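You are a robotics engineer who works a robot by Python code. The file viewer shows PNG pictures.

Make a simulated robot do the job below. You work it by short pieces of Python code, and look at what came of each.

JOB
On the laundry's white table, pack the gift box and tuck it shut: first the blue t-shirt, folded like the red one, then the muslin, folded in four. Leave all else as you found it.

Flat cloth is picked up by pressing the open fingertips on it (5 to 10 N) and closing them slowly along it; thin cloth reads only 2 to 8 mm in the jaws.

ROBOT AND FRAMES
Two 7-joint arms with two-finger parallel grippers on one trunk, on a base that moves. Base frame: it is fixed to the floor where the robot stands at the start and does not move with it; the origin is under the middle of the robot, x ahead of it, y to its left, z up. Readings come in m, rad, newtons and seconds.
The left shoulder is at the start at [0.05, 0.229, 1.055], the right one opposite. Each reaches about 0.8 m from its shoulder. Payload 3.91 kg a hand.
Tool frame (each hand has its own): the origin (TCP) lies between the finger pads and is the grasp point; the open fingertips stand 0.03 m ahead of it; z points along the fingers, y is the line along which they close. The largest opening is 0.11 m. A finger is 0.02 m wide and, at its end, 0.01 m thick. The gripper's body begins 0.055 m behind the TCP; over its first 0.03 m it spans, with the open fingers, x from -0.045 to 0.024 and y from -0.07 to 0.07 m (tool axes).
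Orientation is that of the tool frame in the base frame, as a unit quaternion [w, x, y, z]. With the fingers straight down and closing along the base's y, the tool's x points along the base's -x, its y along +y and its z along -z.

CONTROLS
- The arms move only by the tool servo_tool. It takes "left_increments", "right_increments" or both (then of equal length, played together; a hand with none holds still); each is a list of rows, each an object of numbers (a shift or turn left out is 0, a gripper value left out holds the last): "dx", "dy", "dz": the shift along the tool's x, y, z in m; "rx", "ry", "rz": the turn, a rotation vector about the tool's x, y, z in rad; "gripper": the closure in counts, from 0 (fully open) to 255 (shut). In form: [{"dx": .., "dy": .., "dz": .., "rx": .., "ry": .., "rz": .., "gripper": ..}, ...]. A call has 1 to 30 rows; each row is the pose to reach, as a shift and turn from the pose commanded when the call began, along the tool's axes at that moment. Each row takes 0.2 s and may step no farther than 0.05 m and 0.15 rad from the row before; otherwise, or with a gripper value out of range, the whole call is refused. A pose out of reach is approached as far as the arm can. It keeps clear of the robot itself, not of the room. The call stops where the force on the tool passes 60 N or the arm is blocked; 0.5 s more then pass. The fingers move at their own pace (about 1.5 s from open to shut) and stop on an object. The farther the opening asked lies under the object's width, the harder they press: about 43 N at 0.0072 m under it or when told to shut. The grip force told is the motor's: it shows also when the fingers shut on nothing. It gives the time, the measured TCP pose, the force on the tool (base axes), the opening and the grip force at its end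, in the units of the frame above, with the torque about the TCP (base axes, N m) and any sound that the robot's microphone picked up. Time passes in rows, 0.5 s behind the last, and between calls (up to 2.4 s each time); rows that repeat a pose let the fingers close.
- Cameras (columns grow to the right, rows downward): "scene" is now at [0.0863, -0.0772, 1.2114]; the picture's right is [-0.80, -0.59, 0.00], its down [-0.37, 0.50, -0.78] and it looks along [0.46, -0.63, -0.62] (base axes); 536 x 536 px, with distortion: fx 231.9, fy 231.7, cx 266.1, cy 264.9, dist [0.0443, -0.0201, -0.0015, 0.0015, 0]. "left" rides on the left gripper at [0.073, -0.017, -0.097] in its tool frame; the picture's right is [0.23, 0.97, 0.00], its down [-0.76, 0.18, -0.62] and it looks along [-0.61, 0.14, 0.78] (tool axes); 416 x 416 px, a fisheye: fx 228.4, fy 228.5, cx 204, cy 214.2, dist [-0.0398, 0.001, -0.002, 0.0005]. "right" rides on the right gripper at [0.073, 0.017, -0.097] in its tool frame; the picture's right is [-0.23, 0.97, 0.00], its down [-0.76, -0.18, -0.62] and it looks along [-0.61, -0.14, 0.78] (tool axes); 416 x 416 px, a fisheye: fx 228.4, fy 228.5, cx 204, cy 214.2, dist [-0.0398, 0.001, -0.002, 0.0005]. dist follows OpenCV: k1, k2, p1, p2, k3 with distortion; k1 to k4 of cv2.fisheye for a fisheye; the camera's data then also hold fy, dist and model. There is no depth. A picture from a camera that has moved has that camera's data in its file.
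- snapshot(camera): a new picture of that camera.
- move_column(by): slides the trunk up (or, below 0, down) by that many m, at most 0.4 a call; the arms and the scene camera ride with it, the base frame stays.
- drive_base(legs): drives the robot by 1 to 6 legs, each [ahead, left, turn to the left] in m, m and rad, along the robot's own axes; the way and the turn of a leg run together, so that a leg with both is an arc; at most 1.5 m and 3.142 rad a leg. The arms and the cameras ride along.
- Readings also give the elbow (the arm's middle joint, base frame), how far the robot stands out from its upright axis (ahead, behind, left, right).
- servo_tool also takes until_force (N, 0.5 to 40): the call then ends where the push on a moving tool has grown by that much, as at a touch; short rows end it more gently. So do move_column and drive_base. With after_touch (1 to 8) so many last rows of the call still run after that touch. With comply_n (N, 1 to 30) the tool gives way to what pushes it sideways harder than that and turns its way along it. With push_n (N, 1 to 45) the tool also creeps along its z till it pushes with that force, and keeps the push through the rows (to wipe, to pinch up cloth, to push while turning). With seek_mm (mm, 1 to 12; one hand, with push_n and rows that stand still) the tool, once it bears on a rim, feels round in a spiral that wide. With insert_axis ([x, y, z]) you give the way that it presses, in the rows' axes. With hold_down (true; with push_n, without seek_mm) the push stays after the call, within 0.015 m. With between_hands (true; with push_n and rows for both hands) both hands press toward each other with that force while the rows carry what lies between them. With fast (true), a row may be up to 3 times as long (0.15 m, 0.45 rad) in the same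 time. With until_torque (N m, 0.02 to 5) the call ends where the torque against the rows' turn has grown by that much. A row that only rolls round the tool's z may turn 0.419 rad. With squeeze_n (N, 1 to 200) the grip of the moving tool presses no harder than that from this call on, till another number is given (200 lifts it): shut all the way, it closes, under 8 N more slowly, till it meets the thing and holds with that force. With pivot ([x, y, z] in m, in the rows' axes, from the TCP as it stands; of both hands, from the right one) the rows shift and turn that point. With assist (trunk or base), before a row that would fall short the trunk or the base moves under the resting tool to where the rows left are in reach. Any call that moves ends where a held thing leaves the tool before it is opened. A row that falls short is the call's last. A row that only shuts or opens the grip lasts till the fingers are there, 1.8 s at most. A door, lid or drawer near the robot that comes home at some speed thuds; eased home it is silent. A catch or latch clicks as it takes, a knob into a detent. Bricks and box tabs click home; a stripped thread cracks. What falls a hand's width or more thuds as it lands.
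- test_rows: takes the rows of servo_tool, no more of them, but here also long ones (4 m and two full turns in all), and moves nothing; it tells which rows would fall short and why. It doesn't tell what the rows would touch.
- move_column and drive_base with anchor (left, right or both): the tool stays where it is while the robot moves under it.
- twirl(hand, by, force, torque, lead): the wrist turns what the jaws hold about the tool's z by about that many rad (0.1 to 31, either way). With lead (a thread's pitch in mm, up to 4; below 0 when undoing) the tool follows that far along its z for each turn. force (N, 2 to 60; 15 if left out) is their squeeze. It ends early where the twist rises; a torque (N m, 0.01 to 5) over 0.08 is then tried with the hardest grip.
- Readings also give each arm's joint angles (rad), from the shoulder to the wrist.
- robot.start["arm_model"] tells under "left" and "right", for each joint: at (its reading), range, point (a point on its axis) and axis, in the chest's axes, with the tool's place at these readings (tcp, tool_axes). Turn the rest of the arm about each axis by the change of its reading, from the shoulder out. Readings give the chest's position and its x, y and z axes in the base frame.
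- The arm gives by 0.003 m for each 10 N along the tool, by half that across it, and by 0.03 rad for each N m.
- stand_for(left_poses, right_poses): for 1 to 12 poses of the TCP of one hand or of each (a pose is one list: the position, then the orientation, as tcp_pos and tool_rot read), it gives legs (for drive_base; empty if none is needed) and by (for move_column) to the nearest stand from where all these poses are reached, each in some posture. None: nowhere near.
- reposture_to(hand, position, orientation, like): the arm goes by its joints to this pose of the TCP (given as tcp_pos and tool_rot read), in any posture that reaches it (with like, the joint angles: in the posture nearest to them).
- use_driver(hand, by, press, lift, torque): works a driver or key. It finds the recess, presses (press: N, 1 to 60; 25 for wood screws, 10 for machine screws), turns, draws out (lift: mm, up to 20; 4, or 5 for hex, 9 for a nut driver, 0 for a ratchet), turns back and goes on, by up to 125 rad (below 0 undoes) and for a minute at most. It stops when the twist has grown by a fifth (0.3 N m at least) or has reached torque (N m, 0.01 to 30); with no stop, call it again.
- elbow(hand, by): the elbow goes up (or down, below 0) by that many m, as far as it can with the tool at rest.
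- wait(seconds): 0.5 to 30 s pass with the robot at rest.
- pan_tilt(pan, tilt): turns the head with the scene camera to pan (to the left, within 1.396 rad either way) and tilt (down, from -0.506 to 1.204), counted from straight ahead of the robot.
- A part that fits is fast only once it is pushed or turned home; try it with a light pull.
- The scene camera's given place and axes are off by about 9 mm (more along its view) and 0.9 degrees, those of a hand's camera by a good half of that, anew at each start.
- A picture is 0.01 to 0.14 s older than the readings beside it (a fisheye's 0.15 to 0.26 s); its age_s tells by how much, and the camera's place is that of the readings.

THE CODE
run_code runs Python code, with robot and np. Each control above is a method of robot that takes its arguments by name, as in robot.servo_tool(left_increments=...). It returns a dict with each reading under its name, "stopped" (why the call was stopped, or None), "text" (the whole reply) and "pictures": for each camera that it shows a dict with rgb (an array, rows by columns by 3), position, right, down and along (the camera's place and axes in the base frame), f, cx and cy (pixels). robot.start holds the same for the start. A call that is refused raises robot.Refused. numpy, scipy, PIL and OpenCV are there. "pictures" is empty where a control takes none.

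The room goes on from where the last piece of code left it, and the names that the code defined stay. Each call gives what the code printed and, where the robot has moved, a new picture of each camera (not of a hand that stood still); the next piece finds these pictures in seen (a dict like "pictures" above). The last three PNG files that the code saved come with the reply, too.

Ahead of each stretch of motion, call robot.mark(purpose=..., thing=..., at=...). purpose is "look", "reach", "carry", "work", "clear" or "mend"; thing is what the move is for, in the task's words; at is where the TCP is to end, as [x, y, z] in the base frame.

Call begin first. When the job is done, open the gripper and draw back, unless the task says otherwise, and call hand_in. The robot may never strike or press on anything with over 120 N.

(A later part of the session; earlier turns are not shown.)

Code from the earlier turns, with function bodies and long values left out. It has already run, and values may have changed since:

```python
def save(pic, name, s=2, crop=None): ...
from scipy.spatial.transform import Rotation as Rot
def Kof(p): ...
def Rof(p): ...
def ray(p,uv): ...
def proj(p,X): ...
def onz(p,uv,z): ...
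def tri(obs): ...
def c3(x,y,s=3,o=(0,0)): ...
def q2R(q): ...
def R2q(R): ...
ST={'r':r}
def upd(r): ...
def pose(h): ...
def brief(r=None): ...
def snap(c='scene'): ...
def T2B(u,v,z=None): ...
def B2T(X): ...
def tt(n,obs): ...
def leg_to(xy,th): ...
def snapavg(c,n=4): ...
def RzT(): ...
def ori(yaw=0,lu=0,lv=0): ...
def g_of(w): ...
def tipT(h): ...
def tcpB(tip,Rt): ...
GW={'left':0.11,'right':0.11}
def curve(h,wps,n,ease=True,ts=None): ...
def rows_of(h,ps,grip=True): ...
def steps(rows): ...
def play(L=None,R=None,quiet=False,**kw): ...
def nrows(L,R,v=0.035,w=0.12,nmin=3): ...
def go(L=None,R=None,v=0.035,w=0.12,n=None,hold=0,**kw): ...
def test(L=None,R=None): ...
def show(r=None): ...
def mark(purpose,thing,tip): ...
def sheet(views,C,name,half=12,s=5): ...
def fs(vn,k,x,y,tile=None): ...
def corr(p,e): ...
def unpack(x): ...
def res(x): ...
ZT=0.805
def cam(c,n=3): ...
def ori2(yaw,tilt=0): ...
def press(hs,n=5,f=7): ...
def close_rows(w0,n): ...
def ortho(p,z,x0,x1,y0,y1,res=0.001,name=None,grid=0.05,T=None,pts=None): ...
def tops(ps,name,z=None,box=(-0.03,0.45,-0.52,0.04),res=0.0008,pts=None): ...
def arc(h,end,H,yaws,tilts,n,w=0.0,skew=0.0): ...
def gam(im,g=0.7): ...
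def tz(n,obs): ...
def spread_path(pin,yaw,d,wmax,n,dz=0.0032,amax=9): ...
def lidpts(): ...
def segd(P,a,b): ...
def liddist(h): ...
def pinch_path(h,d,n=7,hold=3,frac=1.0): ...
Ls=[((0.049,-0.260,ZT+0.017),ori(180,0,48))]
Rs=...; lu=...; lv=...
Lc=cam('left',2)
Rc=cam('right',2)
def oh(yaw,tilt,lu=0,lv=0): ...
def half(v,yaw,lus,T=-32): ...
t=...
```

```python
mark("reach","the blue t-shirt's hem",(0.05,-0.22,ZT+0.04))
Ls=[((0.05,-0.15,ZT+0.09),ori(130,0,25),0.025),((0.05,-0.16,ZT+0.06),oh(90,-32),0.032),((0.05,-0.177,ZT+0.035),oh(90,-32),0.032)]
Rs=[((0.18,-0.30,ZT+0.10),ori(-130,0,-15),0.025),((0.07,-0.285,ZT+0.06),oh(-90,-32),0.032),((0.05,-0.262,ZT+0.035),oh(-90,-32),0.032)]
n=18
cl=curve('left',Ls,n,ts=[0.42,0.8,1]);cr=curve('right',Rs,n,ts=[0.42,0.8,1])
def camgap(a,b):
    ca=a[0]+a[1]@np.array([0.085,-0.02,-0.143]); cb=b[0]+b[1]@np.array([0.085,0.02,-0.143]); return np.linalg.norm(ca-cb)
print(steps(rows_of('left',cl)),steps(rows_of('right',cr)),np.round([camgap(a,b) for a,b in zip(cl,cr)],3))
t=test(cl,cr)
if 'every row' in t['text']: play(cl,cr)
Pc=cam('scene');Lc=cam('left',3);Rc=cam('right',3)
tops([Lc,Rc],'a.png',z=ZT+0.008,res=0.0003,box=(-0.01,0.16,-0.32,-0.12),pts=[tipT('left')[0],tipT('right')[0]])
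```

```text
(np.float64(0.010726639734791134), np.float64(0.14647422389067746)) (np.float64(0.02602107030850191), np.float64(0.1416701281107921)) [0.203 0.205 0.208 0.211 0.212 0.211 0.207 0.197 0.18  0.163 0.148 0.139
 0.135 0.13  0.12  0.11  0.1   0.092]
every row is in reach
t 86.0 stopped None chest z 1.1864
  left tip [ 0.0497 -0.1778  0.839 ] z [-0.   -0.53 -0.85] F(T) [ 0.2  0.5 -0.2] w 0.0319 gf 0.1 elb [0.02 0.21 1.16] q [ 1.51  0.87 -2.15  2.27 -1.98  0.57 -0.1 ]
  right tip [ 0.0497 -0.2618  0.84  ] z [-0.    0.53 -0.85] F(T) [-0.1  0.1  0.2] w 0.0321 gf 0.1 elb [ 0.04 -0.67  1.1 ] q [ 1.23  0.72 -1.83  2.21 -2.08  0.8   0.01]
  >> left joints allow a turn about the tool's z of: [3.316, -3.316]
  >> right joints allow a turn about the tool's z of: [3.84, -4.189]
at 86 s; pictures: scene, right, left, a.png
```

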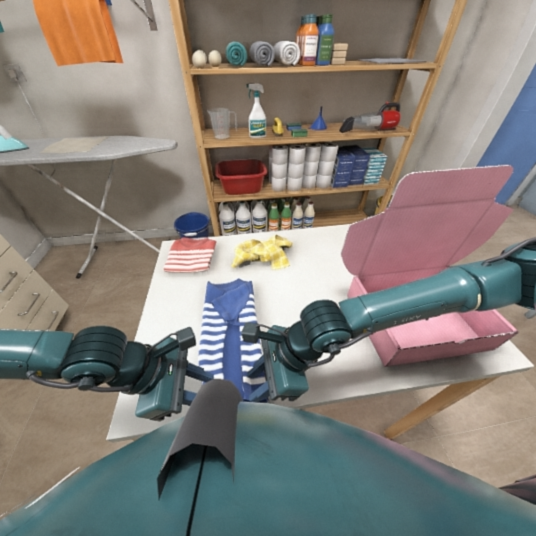

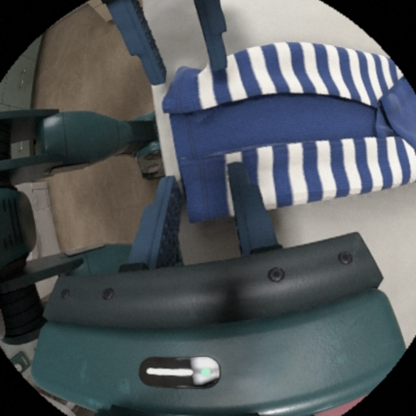

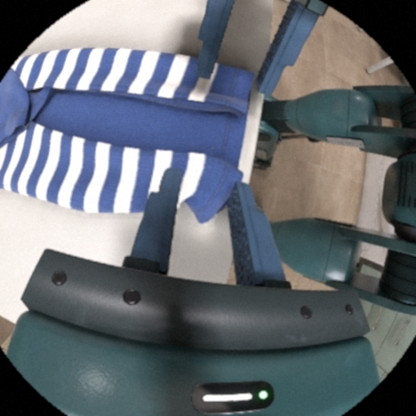

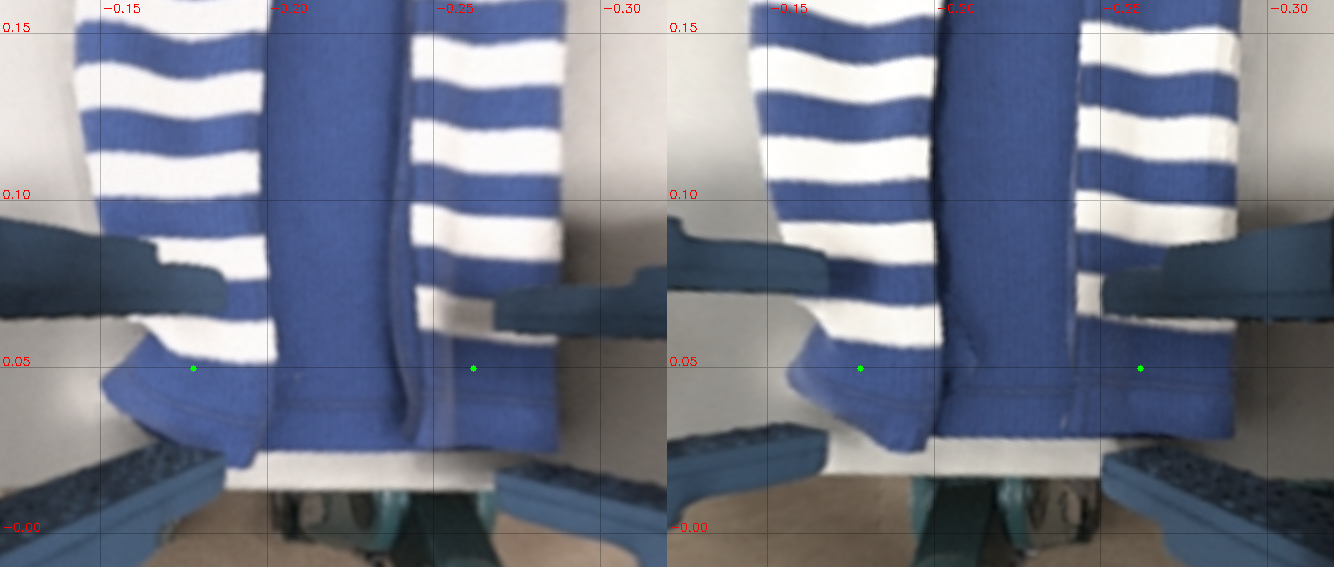

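```python
r=go([((0.050,-0.183,ZT+0.010),oh(90,-32))],[((0.053,-0.262,ZT+0.014),oh(-90,-32))],0.012,0.1)
r=press(('left','right'),6,8); show()
save(gam(cam('left',2)['rgb']),'a.png',3,(60,0,360,260));save(gam(cam('right',2)['rgb']),'b.png',3,(60,0,360,260))
if min(r['left_force'][2],r['right_force'][2])>4.5:
    mark("work","fold the blue t-shirt in half",(0.065,-0.22,ZT))
    play(pinch_path('left',(1,0),8,1),pinch_path('right',(1,0),8,1),push_n=8)
    save(np.hstack([gam(cam(c,2)['rgb'][0:260,60:360]) for c in ('left','right')]),'c.png',2.3)
```

```text
t 87.0 stopped None chest z 1.1864
  left tip [ 0.0508 -0.1833  0.8155] z [ 0.   -0.53 -0.85] F(T) [ 0.   0.4 -0.2] w 0.0319 gf 0.0 elb [0.02 0.2  1.14] q [ 1.42  0.84 -2.14  2.22 -2.07  0.55 -0.07]
  right tip [ 0.0529 -0.2619  0.8193] z [ 0.    0.53 -0.85] F(T) [-0.   0.1  0.2] w 0.0321 gf 0.1 elb [ 0.03 -0.67  1.09] q [ 1.18  0.71 -1.84  2.17 -2.12  0.77 -0.  ]
  >> left joints allow a turn about the tool's z of: [3.491, -3.316]
  >> right joints allow a turn about the tool's z of: [3.84, -4.189]
t 88.6 stopped None chest z 1.1866
  left tip [ 0.0501 -0.1882  0.8091] z [ 0.01 -0.53 -0.85] F(T) [0.2 1.8 5. ] w 0.0319 gf 0.1 elb [0.03 0.19 1.14] q [ 1.39  0.82 -2.13  2.2  -2.1   0.55 -0.04]
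  right tip [ 0.0534 -0.2563  0.8121] z [ 0.    0.53 -0.85] F(T) [-0.4 -1.9  7.8] w 0.0321 gf 0.1 elb [ 0.04 -0.66  1.08] q [ 1.16  0.69 -1.84  2.14 -2.14  0.77  0.  ]
  >> left joints allow a turn about the tool's z of: [3.665, -3.316]
  >> right joints allow a turn about the tool's z of: [3.84, -4.189]
t 90.9 stopped None chest z 1.1865
  left tip [ 0.0628 -0.1901  0.8091] z [ 0.   -0.54 -0.84] F(T) [-1.6  1.1  9. ] w 0.0032 gf 42.5 elb [0.03 0.19 1.14] q [ 1.42  0.8  -2.13  2.15 -2.02  0.53 -0.1 ]
  right tip [ 0.066  -0.2539  0.8117] z [-0.    0.53 -0.85] F(T) [-2.  -0.   8.6] w 0.003 gf 43.2 elb [ 0.04 -0.66  1.09] q [ 1.18  0.67 -1.83  2.1  -2.08  0.75 -0.06]
  >> left joints allow a turn about the tool's z of: [3.491, -3.316]
  >> right joints allow a turn about the tool's z of: [3.84, -4.189]
at 91 s; pictures: scene, right, left, a.png, b.png, c.png
```

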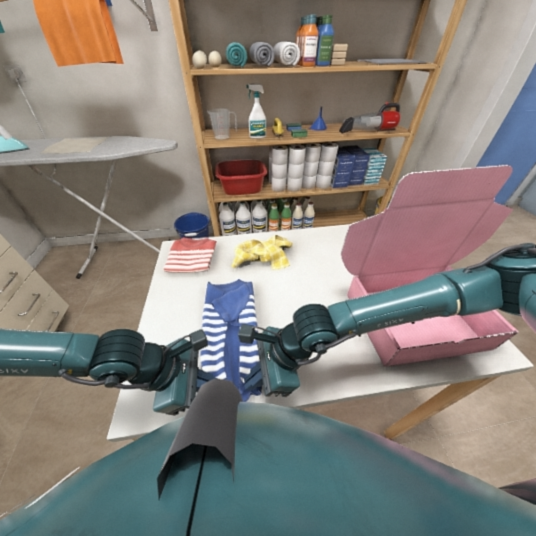

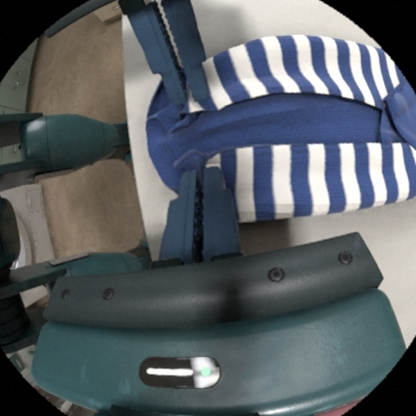

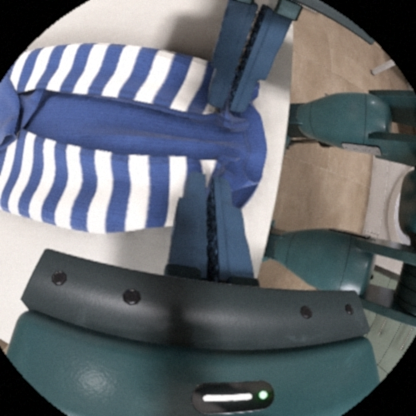

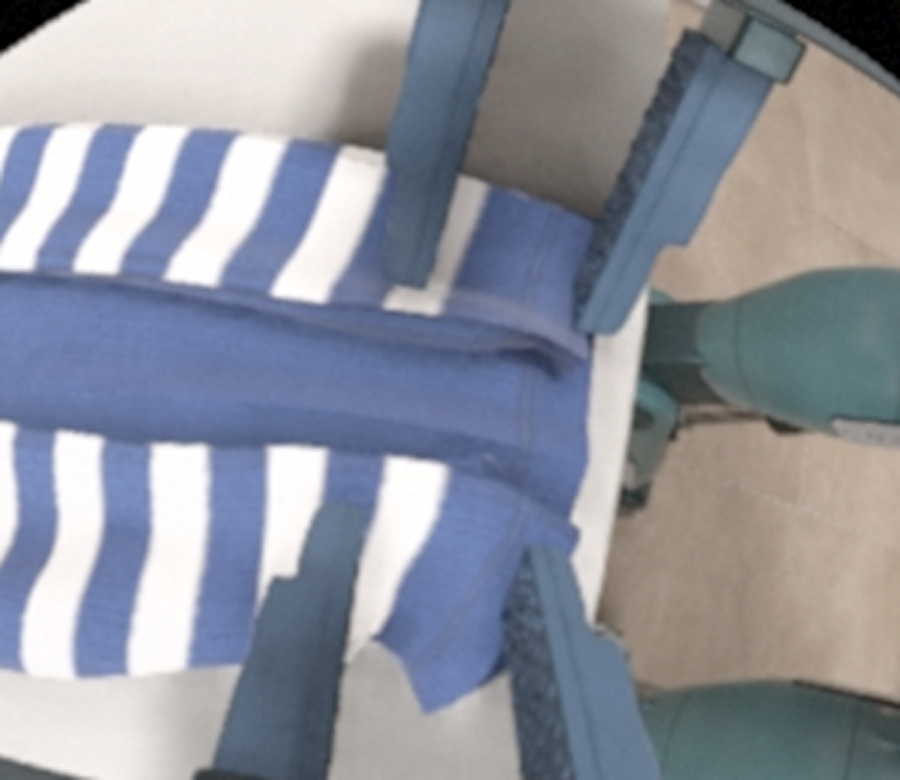

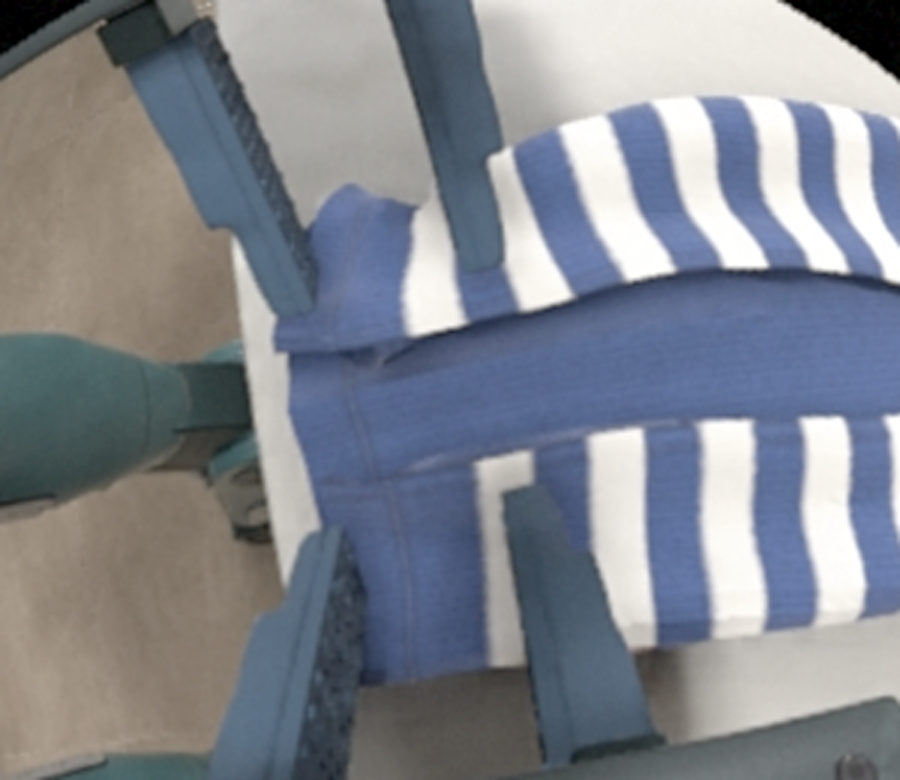

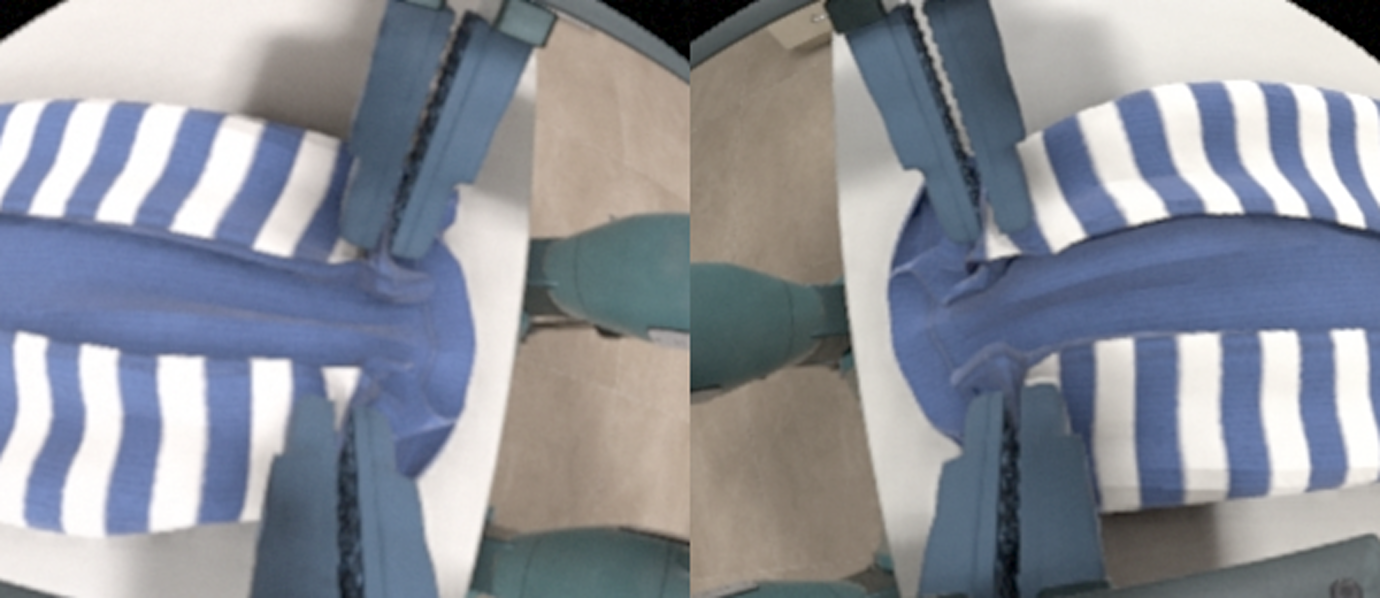

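```python
def hp(v,yaw): return [((0.072,v,ZT+0.035),oh(yaw,-32,15)),((0.12,v,ZT+0.06),oh(yaw,-32,30)),((0.22,v,ZT+0.065),oh(yaw,-32,30))]
n=16
cl=curve('left',hp(-0.182,90),n,ts=[0.25,0.55,1]);cr=curve('right',hp(-0.262,-90),n,ts=[0.25,0.55,1])
t=test(cl,cr)
mark("work","fold the blue t-shirt in half",(0.305,-0.22,ZT+0.04))
if 'every row' in t['text']: play(cl,cr)
liddist('right')
Pc=cam('scene');Lc=cam('left',2);Rc=cam('right',2)
save(Pc,'a.png',5,(150,220,340,420)); save(np.hstack([gam(Lc['rgb'][0:280]),gam(Rc['rgb'][0:280])]),'b.png',1.7)
```

```text
every row is in reach
t 94.7 stopped None chest z 1.1864
  left tip [ 0.2206 -0.1812  0.8664] z [-0.42 -0.53 -0.74] F(T) [ 0.2  0.2 -0.4] w 0.003 gf 42.9 elb [0.09 0.1  1.14] q [ 1.42  0.47 -1.85  1.16 -0.77  1.28 -0.98]
  right tip [ 0.2211 -0.2631  0.8663] z [-0.42  0.53 -0.74] F(T) [-0.3 -0.   0.1] w 0.0029 gf 42.8 elb [ 0.09 -0.57  1.1 ] q [ 1.28  0.35 -1.59  1.1  -1.    1.34 -0.83]
  >> left joints allow a turn about the tool's z of: [2.094, -4.363]
  >> right joints allow a turn about the tool's z of: [4.189, -2.269]
right forearm axis to lid 0.056 hand axis to lid 0.133
at 95 s; pictures: scene, right, left, a.png, b.png
```

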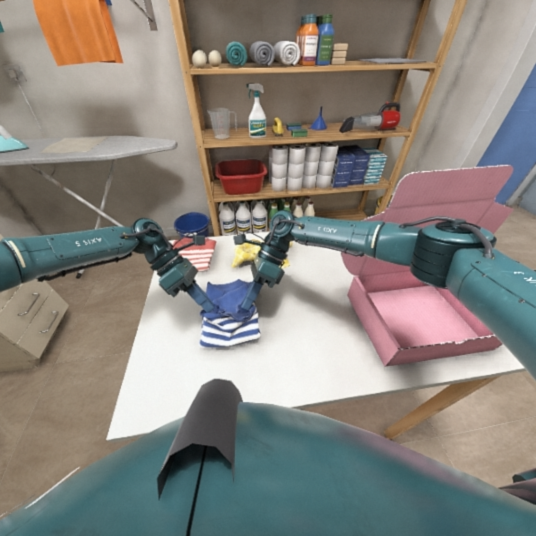

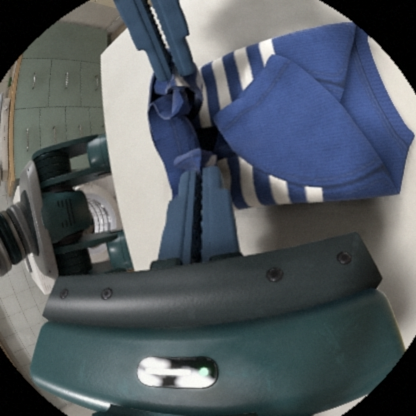

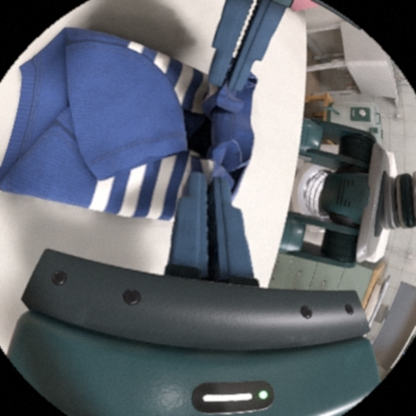

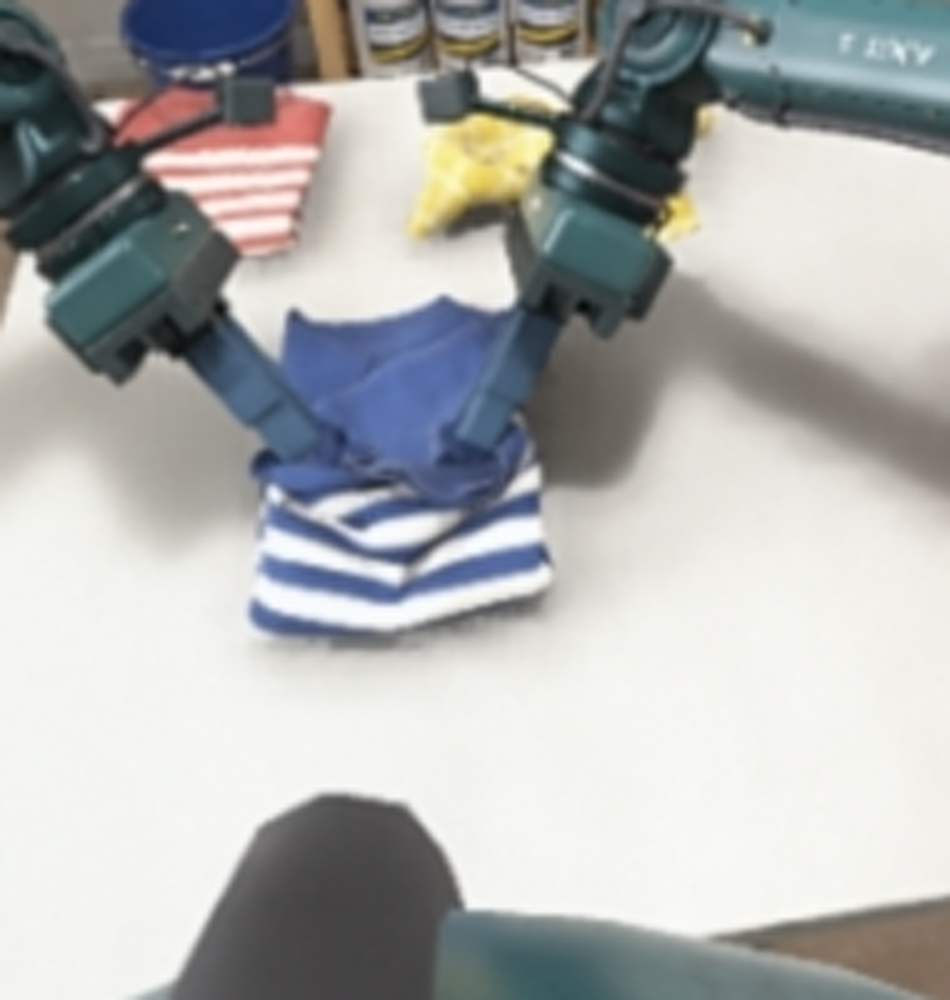

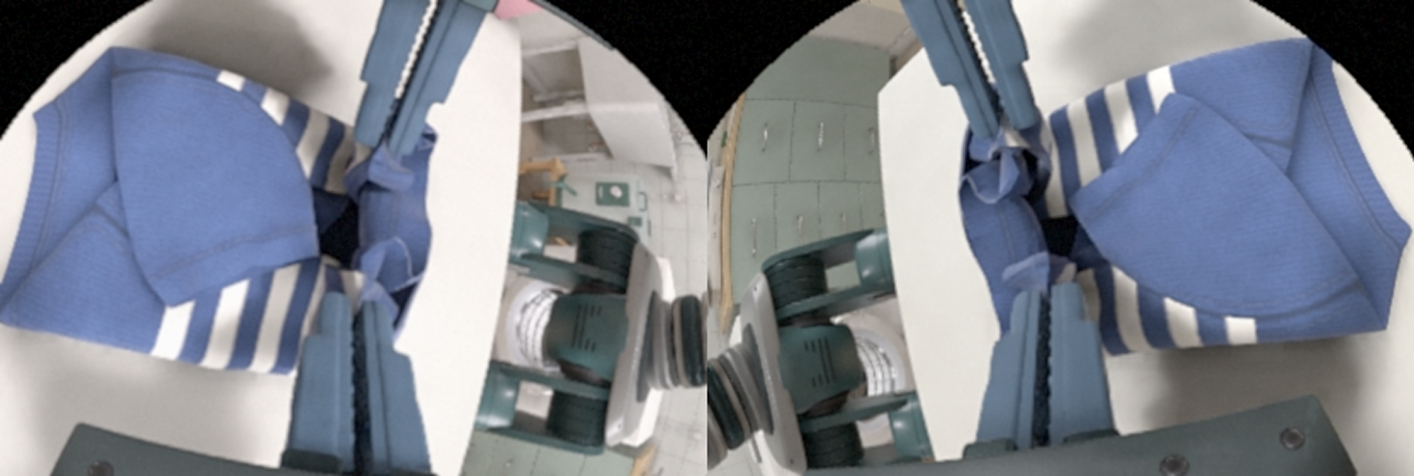

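```python
tops([Pc],'c.png',z=ZT+0.008,res=0.0006,box=(0.1,0.45,-0.36,-0.08))
def hp(v,yaw): return [((0.26,v,ZT+0.058),oh(yaw,-31,28)),((0.296,v,ZT+0.042),oh(yaw,-30,26))]
n=8
cl=curve('left',hp(-0.180,90),n);cr=curve('right',hp(-0.262,-90),n)
t=test(cl,cr)
if 'every row' in t['text']: play(cl,cr)
liddist('right')
Pc=cam('scene');Lc=cam('left',2);Rc=cam('right',2)
tops([Pc,Lc,Rc],'a.png',z=ZT+0.008,res=0.0006,box=(0.1,0.45,-0.36,-0.08)); save(np.hstack([gam(Lc['rgb'][0:280]),gam(Rc['rgb'][0:280])]),'b.png',1.7)
```

```text
every row is in reach
t 99.1 stopped None chest z 1.1865
  left tip [ 0.2967 -0.1795  0.8461] z [-0.38 -0.5  -0.77] F(T) [ 0.1  0.3 -0.1] w 0.003 gf 42.9 elb [0.11 0.01 1.11] q [ 1.34  0.17 -1.82  0.51 -0.78  1.5  -1.23]
  right tip [ 0.2964 -0.2622  0.8466] z [-0.37  0.5  -0.78] F(T) [-0.1  0.1  0.5] w 0.0029 gf 42.5 elb [ 0.1  -0.47  1.1 ] q [ 1.29  0.02 -1.57  0.41 -1.03  1.51 -1.15]
  >> left joints allow a turn about the tool's z of: [1.745, -4.363]
  >> right joints allow a turn about the tool's z of: [4.189, -1.745]
right forearm axis to lid 0.082 hand axis to lid 0.176
at 99 s; pictures: scene, right, left, c.png, a.png, b.png
```

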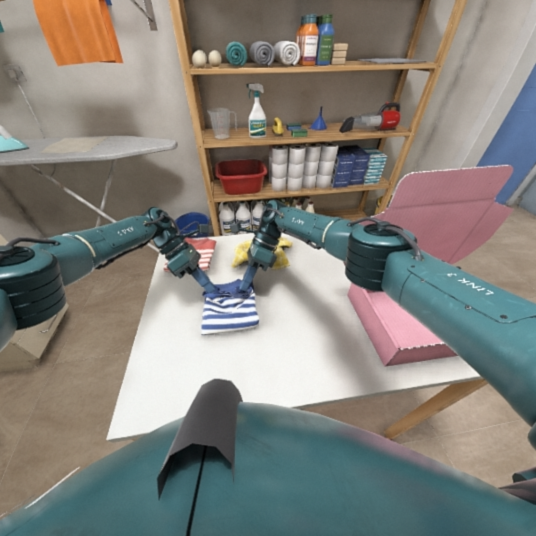

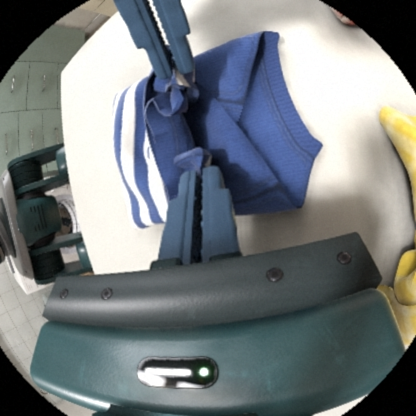

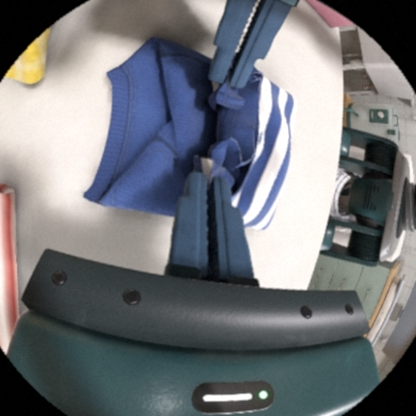

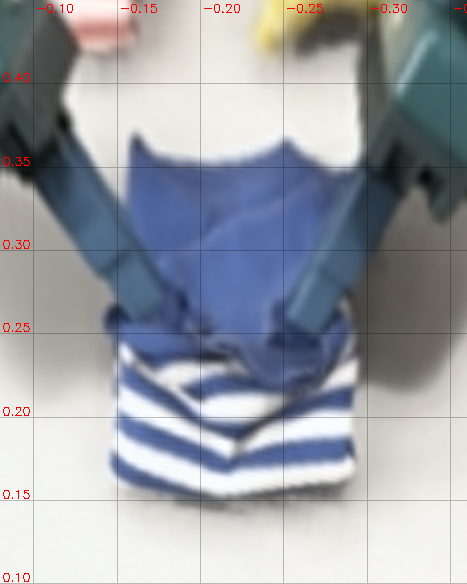

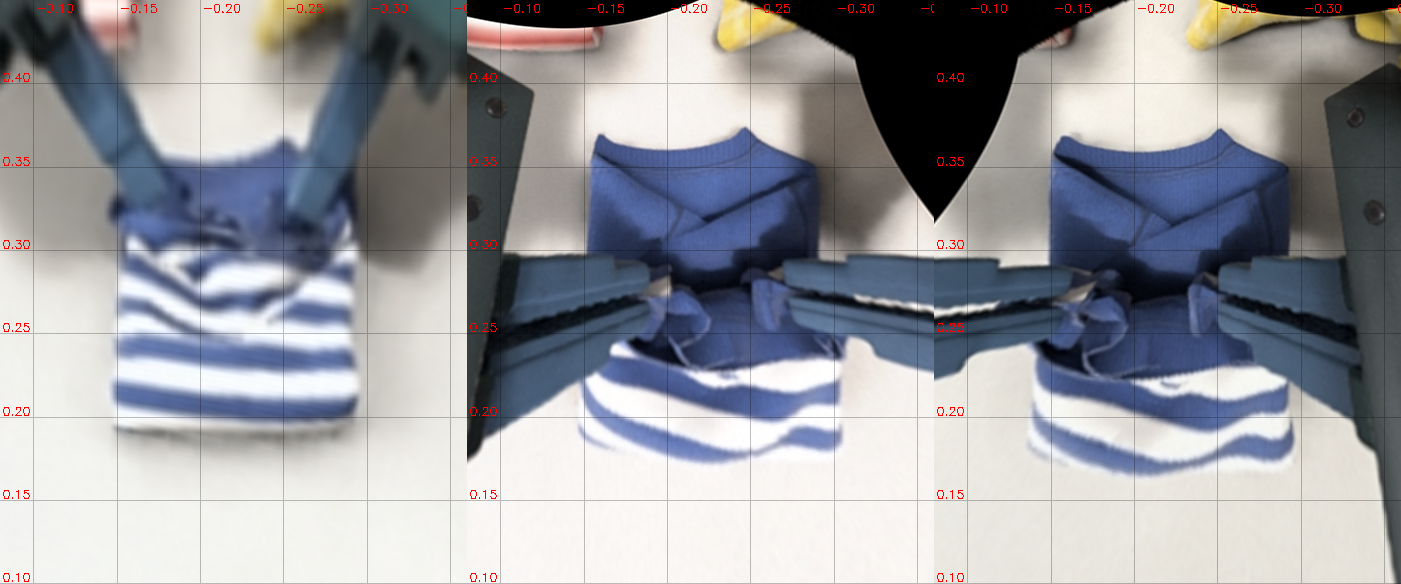

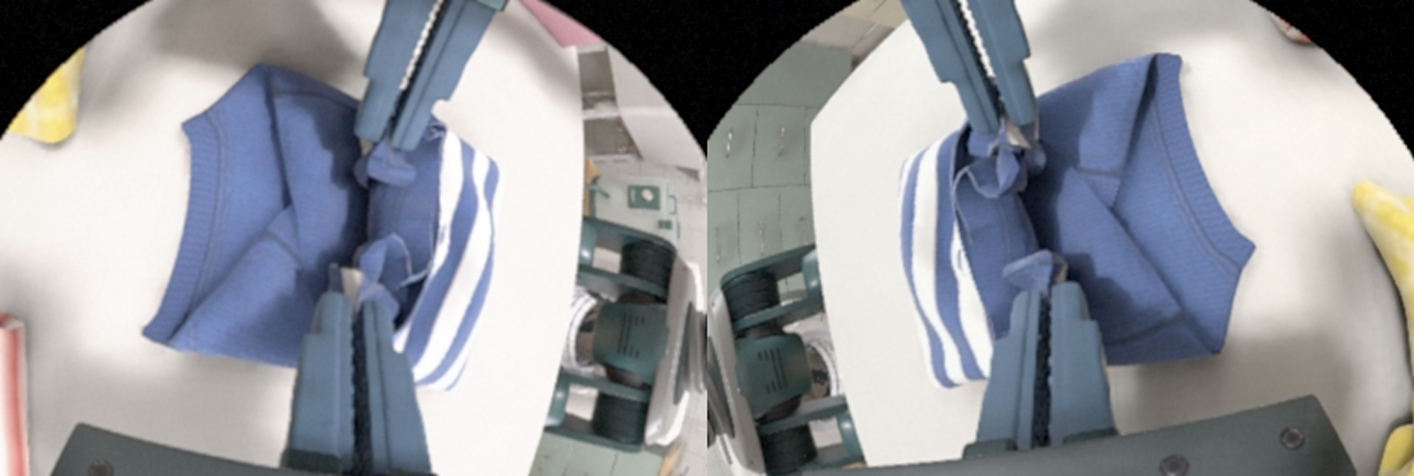

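```python
Ls=[((0.310,-0.178,ZT+0.036),oh(90,-30,22))];Rs=[((0.310,-0.262,ZT+0.038),oh(-90,-30,22))]
L2s=[((0.325,-0.165,ZT+0.065),oh(90,-28,13),0.016),((0.28,-0.14,ZT+0.13),oh(90,-20,0),0.016)];R2s=[((0.325,-0.272,ZT+0.067),oh(-90,-28,13),0.016),((0.26,-0.29,ZT+0.13),oh(-90,-15,-3),0.016)]
t=test(Ls+L2s,Rs+R2s)
if 'every row' in t['text']:
    r=go(Ls,Rs,0.01,0.06)
    mark("clear","the blue t-shirt's hem",(0.26,-0.29,ZT+0.13))
    r=upd(robot.servo_tool(left_increments=[{'gripper':g_of(0.016)}],right_increments=[{'gripper':g_of(0.016)}])); GW['left']=GW['right']=0.016
    r=go(L2s,R2s,0.022,0.1)
liddist('right')
Pc=cam('scene');Lc=cam('left',2);Rc=cam('right',2)
tops([Pc,Lc,Rc],'a.png',z=ZT+0.015,res=0.0006,box=(0.1,0.45,-0.36,-0.08)); save(np.hstack([gam(Lc['rgb'][0:280]),gam(Rc['rgb'][0:280])]),'b.png',1.7)
```

```text
every row is in reach
t 100.3 stopped None chest z 1.1865
  left tip [ 0.3099 -0.1778  0.8406] z [-0.32 -0.5  -0.81] F(T) [ 0.1  0.3 -0.2] w 0.003 gf 43.2 elb [0.11 0.01 1.11] q [ 1.35  0.18 -1.82  0.53 -0.81  1.43 -1.26]
  right tip [ 0.3094 -0.2615  0.8431] z [-0.33  0.5  -0.8 ] F(T) [ 0.1 -0.1  0. ] w 0.0029 gf 42.9 elb [ 0.1  -0.46  1.1 ] q [ 1.29 -0.01 -1.58  0.35 -1.04  1.48 -1.21]
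  >> left joints allow a turn about the tool's z of: [1.745, -4.363]
  >> right joints allow a turn about the tool's z of: [4.189, -1.745]
t 103.1 stopped None chest z 1.1843
  left tip [ 0.2793 -0.1397  0.9353] z [ 0.   -0.35 -0.94] F(T) [ 0.2  0.3 -0.1] w 0.0161 gf 0.1 elb [0.07 0.14 1.23] q [ 1.76  0.6  -2.    1.49 -1.11  1.02 -0.84]
  right tip [ 0.2595 -0.2907  0.9351] z [ 0.04  0.26 -0.96] F(T) [0.  0.  0.5] w 0.016 gf 0.1 elb [ 0.09 -0.6   1.2 ] q [ 1.65  0.46 -1.8   1.55 -1.4   1.12 -0.54]
  >> left joints allow a turn about the tool's z of: [2.094, -4.189]
  >> right joints allow a turn about the tool's z of: [3.84, -2.443]
right forearm axis to lid 0.133 hand axis to lid 0.17
at 103 s; pictures: scene, right, left, a.png, b.png
```

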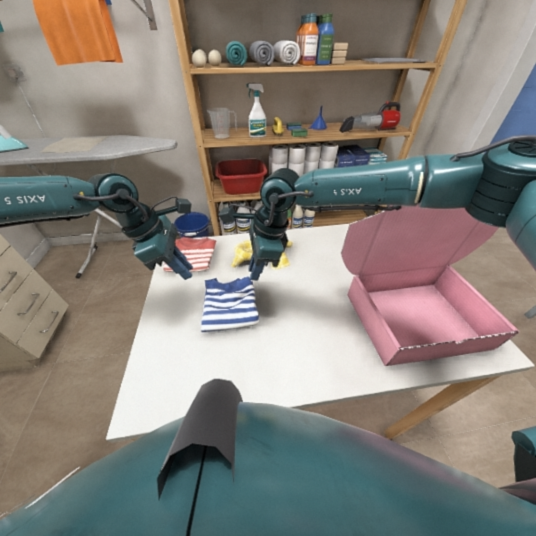

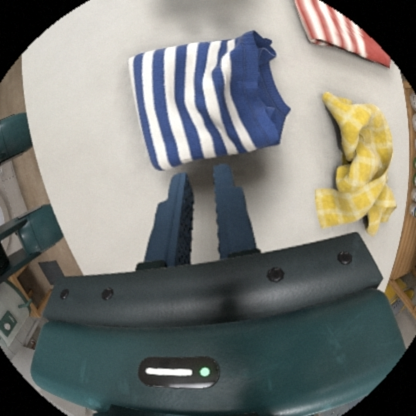

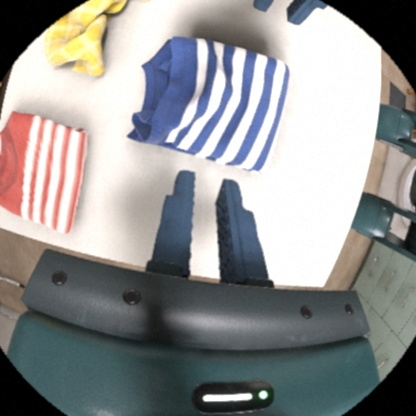

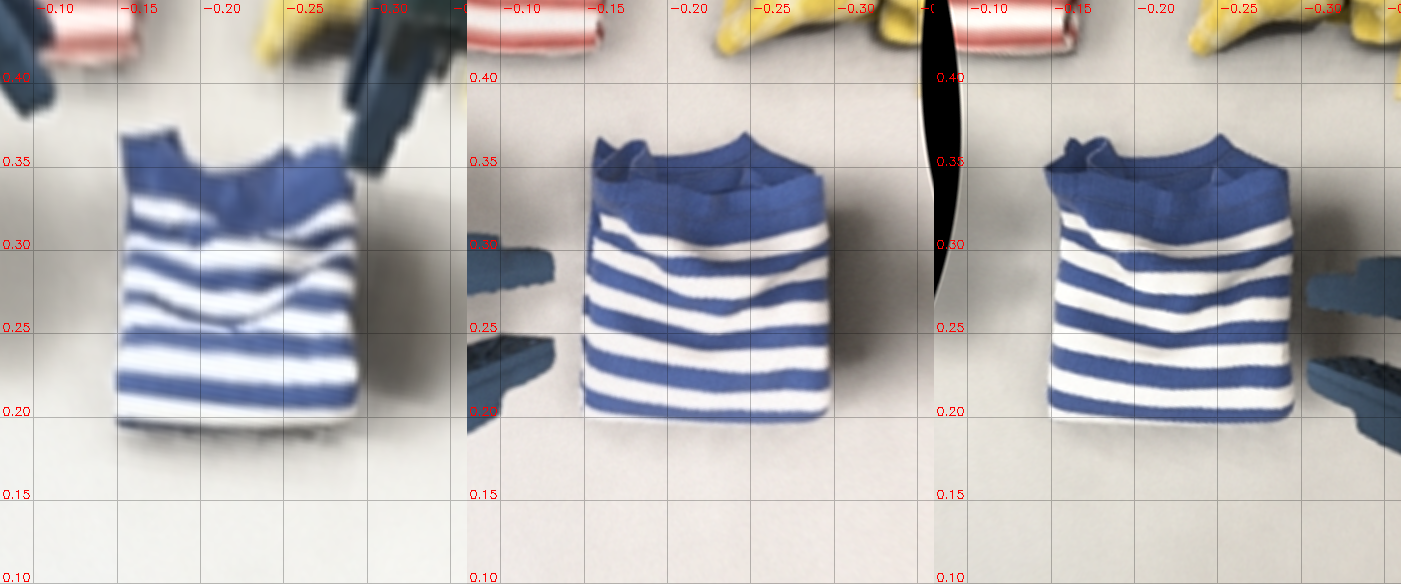

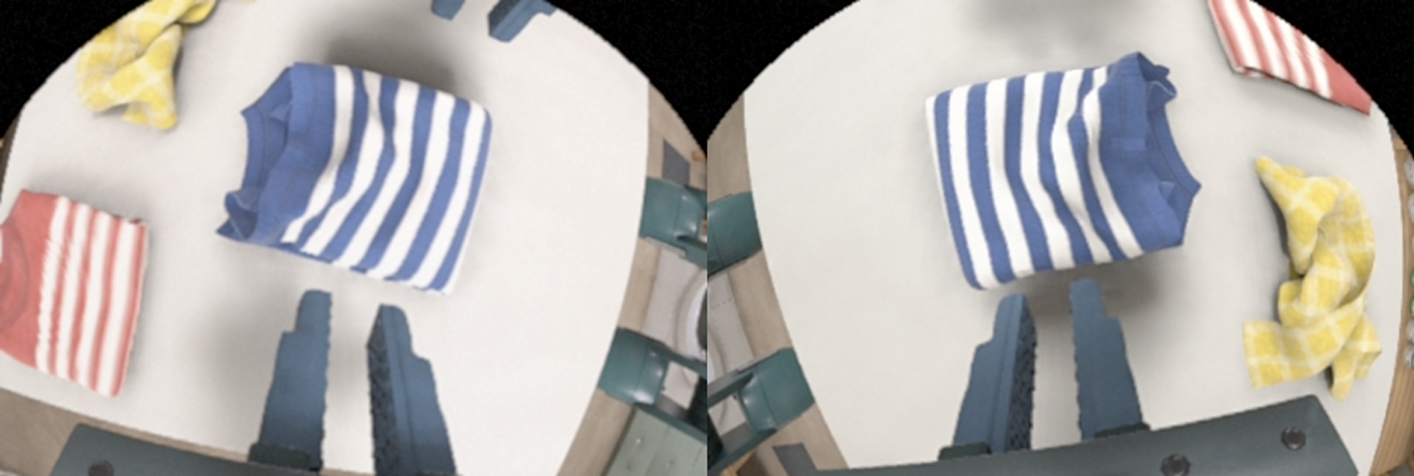

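```python
mark("reach","the folded blue t-shirt",(0.213,-0.222,ZT+0.006))
Ls=[((0.25,-0.03,ZT+0.15),oh(95,-15,0),0.03),((0.24,0.03,ZT+0.15),oh(100,-15,0),0.035)]
Rs=[((0.23,-0.26,ZT+0.08),oh(-90,-7,-6),0.04),((0.213,-0.222,ZT+0.035),oh(-90,0,-6),0.043)]
t=test(Ls,Rs)
r=go(Ls,Rs,0.03,0.1)
r=go(None,[((0.213,-0.222,ZT+0.011),oh(-90,0,-6))],0.012,0.1)
r=press(('right',),6,7); show()
Lc=cam('left',2);Rc=cam('right',2)
save(np.hstack([gam(Lc['rgb'][0:280]),gam(Rc['rgb'][0:280])]),'b.png',1.7); save(gam(Rc['rgb']),'a.png',4,(100,60,340,260))
```

```text
every row is in reach
t 105.2 stopped None chest z 1.1852
  left tip [0.241  0.0306 0.9552] z [ 0.04 -0.25 -0.97] F(T) [ 0.2  0.3 -0.1] w 0.0352 gf 0.2 elb [-0.02  0.23  1.24] q [ 1.92  1.02 -2.09  1.68 -1.21  1.16 -0.87]
  right tip [ 0.2135 -0.2218  0.8402] z [ 0.11 -0.   -0.99] F(T) [0.2 0.2 0.3] w 0.0429 gf 0.0 elb [ 0.12 -0.49  1.17] q [ 1.56  0.09 -1.97  1.47 -1.65  1.16 -0.15]
  >> left joints allow a turn about the tool's z of: [2.094, -4.014]
  >> right joints allow a turn about the tool's z of: [3.142, -2.793]
t 106.2 stopped None chest z 1.1852
  left tip [0.2412 0.0305 0.9552] z [ 0.04 -0.25 -0.97] F(T) [ 0.1  0.3 -0.2] w 0.0352 gf 0.1 elb [-0.02  0.23  1.24] q [ 1.92  1.02 -2.09  1.68 -1.21  1.16 -0.87]
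  right tip [ 0.2132 -0.2222  0.816 ] z [ 0.11 -0.   -0.99] F(T) [0.2 0.4 1.1] w 0.0429 gf 0.0 elb [ 0.12 -0.48  1.16] q [ 1.52  0.08 -2.    1.44 -1.68  1.12 -0.15]
  >> right joints allow a turn about the tool's z of: [3.142, -2.793]
t 107.6 stopped None chest z 1.1852
  left tip [0.2407 0.0303 0.9555] z [ 0.04 -0.25 -0.97] F(T) [0.2 0.3 0. ] w 0.0352 gf 0.0 elb [-0.02  0.23  1.24] q [ 1.92  1.02 -2.09  1.68 -1.21  1.16 -0.87]
  right tip [ 0.2138 -0.2215  0.8113] z [ 0.11 -0.   -0.99] F(T) [-1.2 -0.9  6.2] w 0.0429 gf 0.1 elb [ 0.12 -0.48  1.16] q [ 1.51  0.07 -2.    1.42 -1.69  1.12 -0.15]
  >> right joints allow a turn about the tool's z of: [3.142, -2.793]
at 108 s; pictures: scene, right, left, b.png, a.png
```

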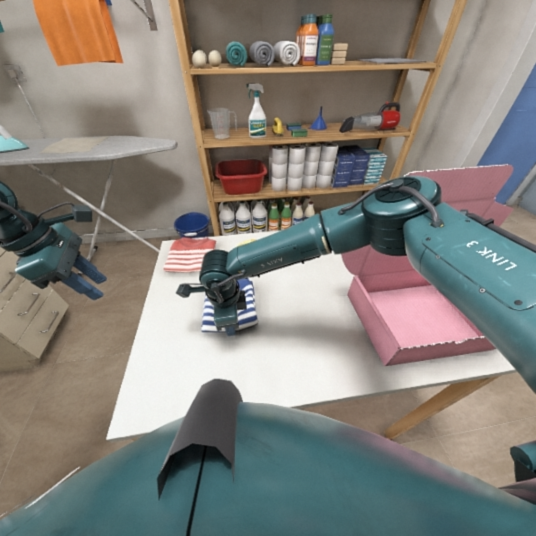

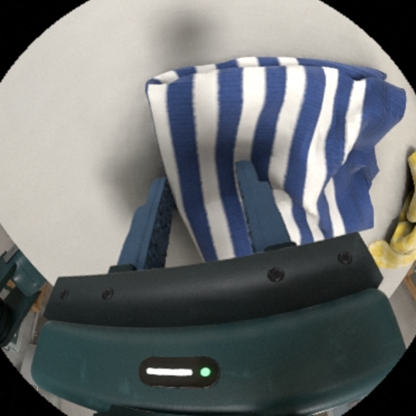

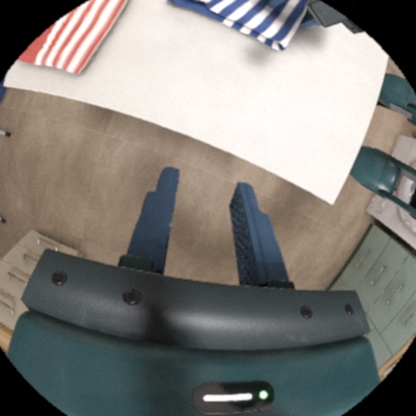

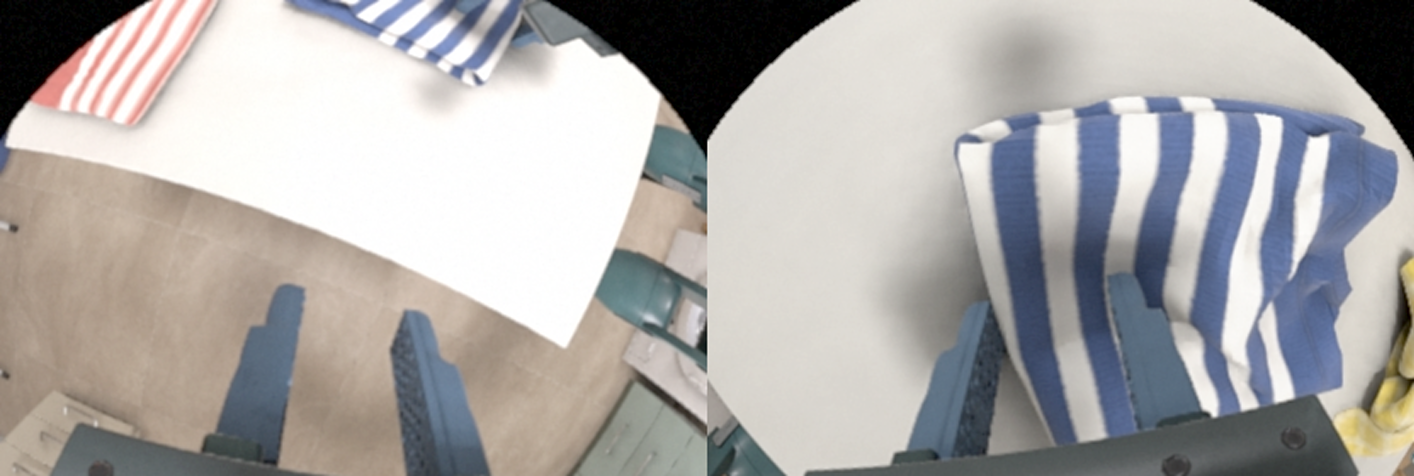

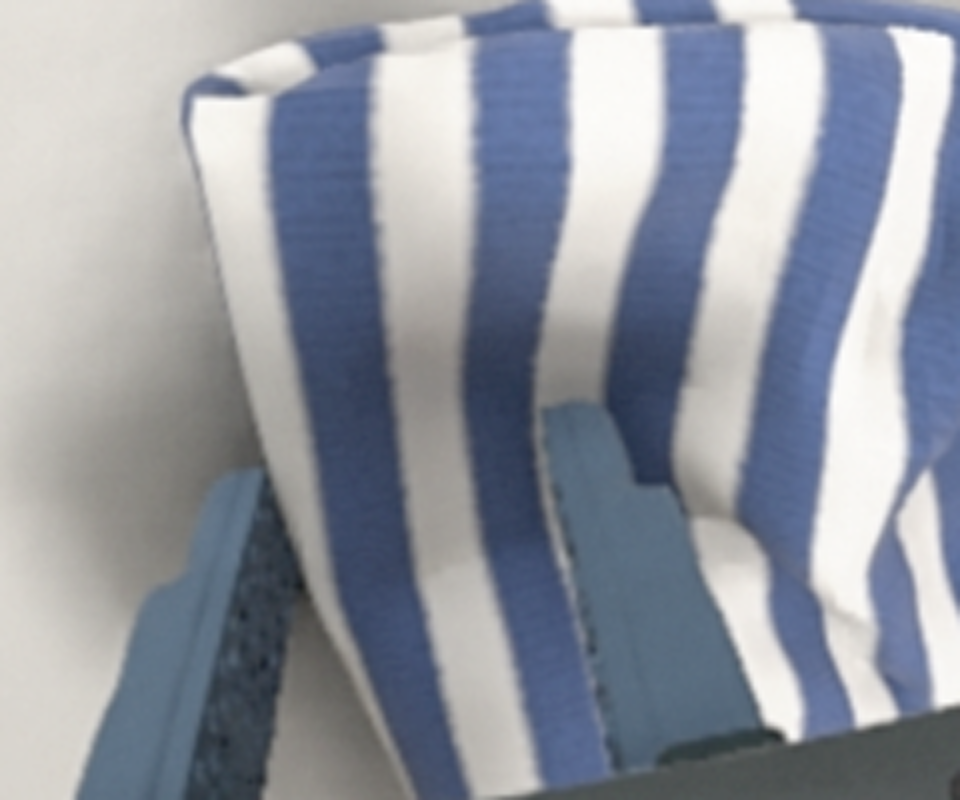

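```python
play(None,pinch_path('right',(1,0),10,2,0.9),push_n=6)
save(gam(cam('right',2)['rgb']),'a.png',3,(60,20,380,280))
if ST['r']['right_width']>0.002:
    mark("carry","the folded blue t-shirt",(0.28,-0.222,ZT+0.2))
    r=go(None,[((0.24,-0.222,ZT+0.06),oh(-90,0,-12)),((0.275,-0.222,ZT+0.13),oh(-90,0,-8)),((0.28,-0.222,ZT+0.195),oh(-90,0,0))],0.018,0.1)
Pc=cam('scene');Lc=cam('left',2);Rc=cam('right',2)
save(np.hstack([gam(Lc['rgb'][0:280]),gam(Rc['rgb'][0:280])]),'b.png',1.7); save(Pc,'c.png',4,(140,180,340,380))
```

```text
t 116.3 stopped None chest z 1.1851
  left tip [0.2408 0.0304 0.9555] z [ 0.04 -0.25 -0.97] F(T) [ 0.2  0.3 -0.2] w 0.0352 gf 0.1 elb [-0.02  0.23  1.24] q [ 1.92  1.02 -2.09  1.68 -1.21  1.16 -0.87]
  right tip [ 0.2305 -0.2216  0.8136] z [ 0.11  0.   -0.99] F(T) [-1.4  0.1  5.5] w 0.0068 gf 15.4 elb [ 0.12 -0.48  1.15] q [ 1.5   0.06 -1.98  1.36 -1.67  1.12 -0.22]
  >> right joints allow a turn about the tool's z of: [3.316, -2.793]
t 119.8 stopped None chest z 1.1852
  left tip [0.2413 0.0305 0.9551] z [ 0.04 -0.25 -0.97] F(T) [ 0.1  0.3 -0.1] w 0.0352 gf 0.0 elb [-0.02  0.23  1.24] q [ 1.92  1.02 -2.09  1.68 -1.21  1.16 -0.87]
  right tip [ 0.2815 -0.2219  0.9972] z [-0. -0. -1.] F(T) [-0.   0.3  0. ] w 0.0065 gf 13.4 elb [ 0.11 -0.47  1.23] q [ 1.74  0.03 -1.74  1.1  -1.34  1.5  -0.54]
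  >> right joints allow a turn about the tool's z of: [3.665, -2.443]
at 120 s; pictures: scene, right, a.png, b.png, c.png
```

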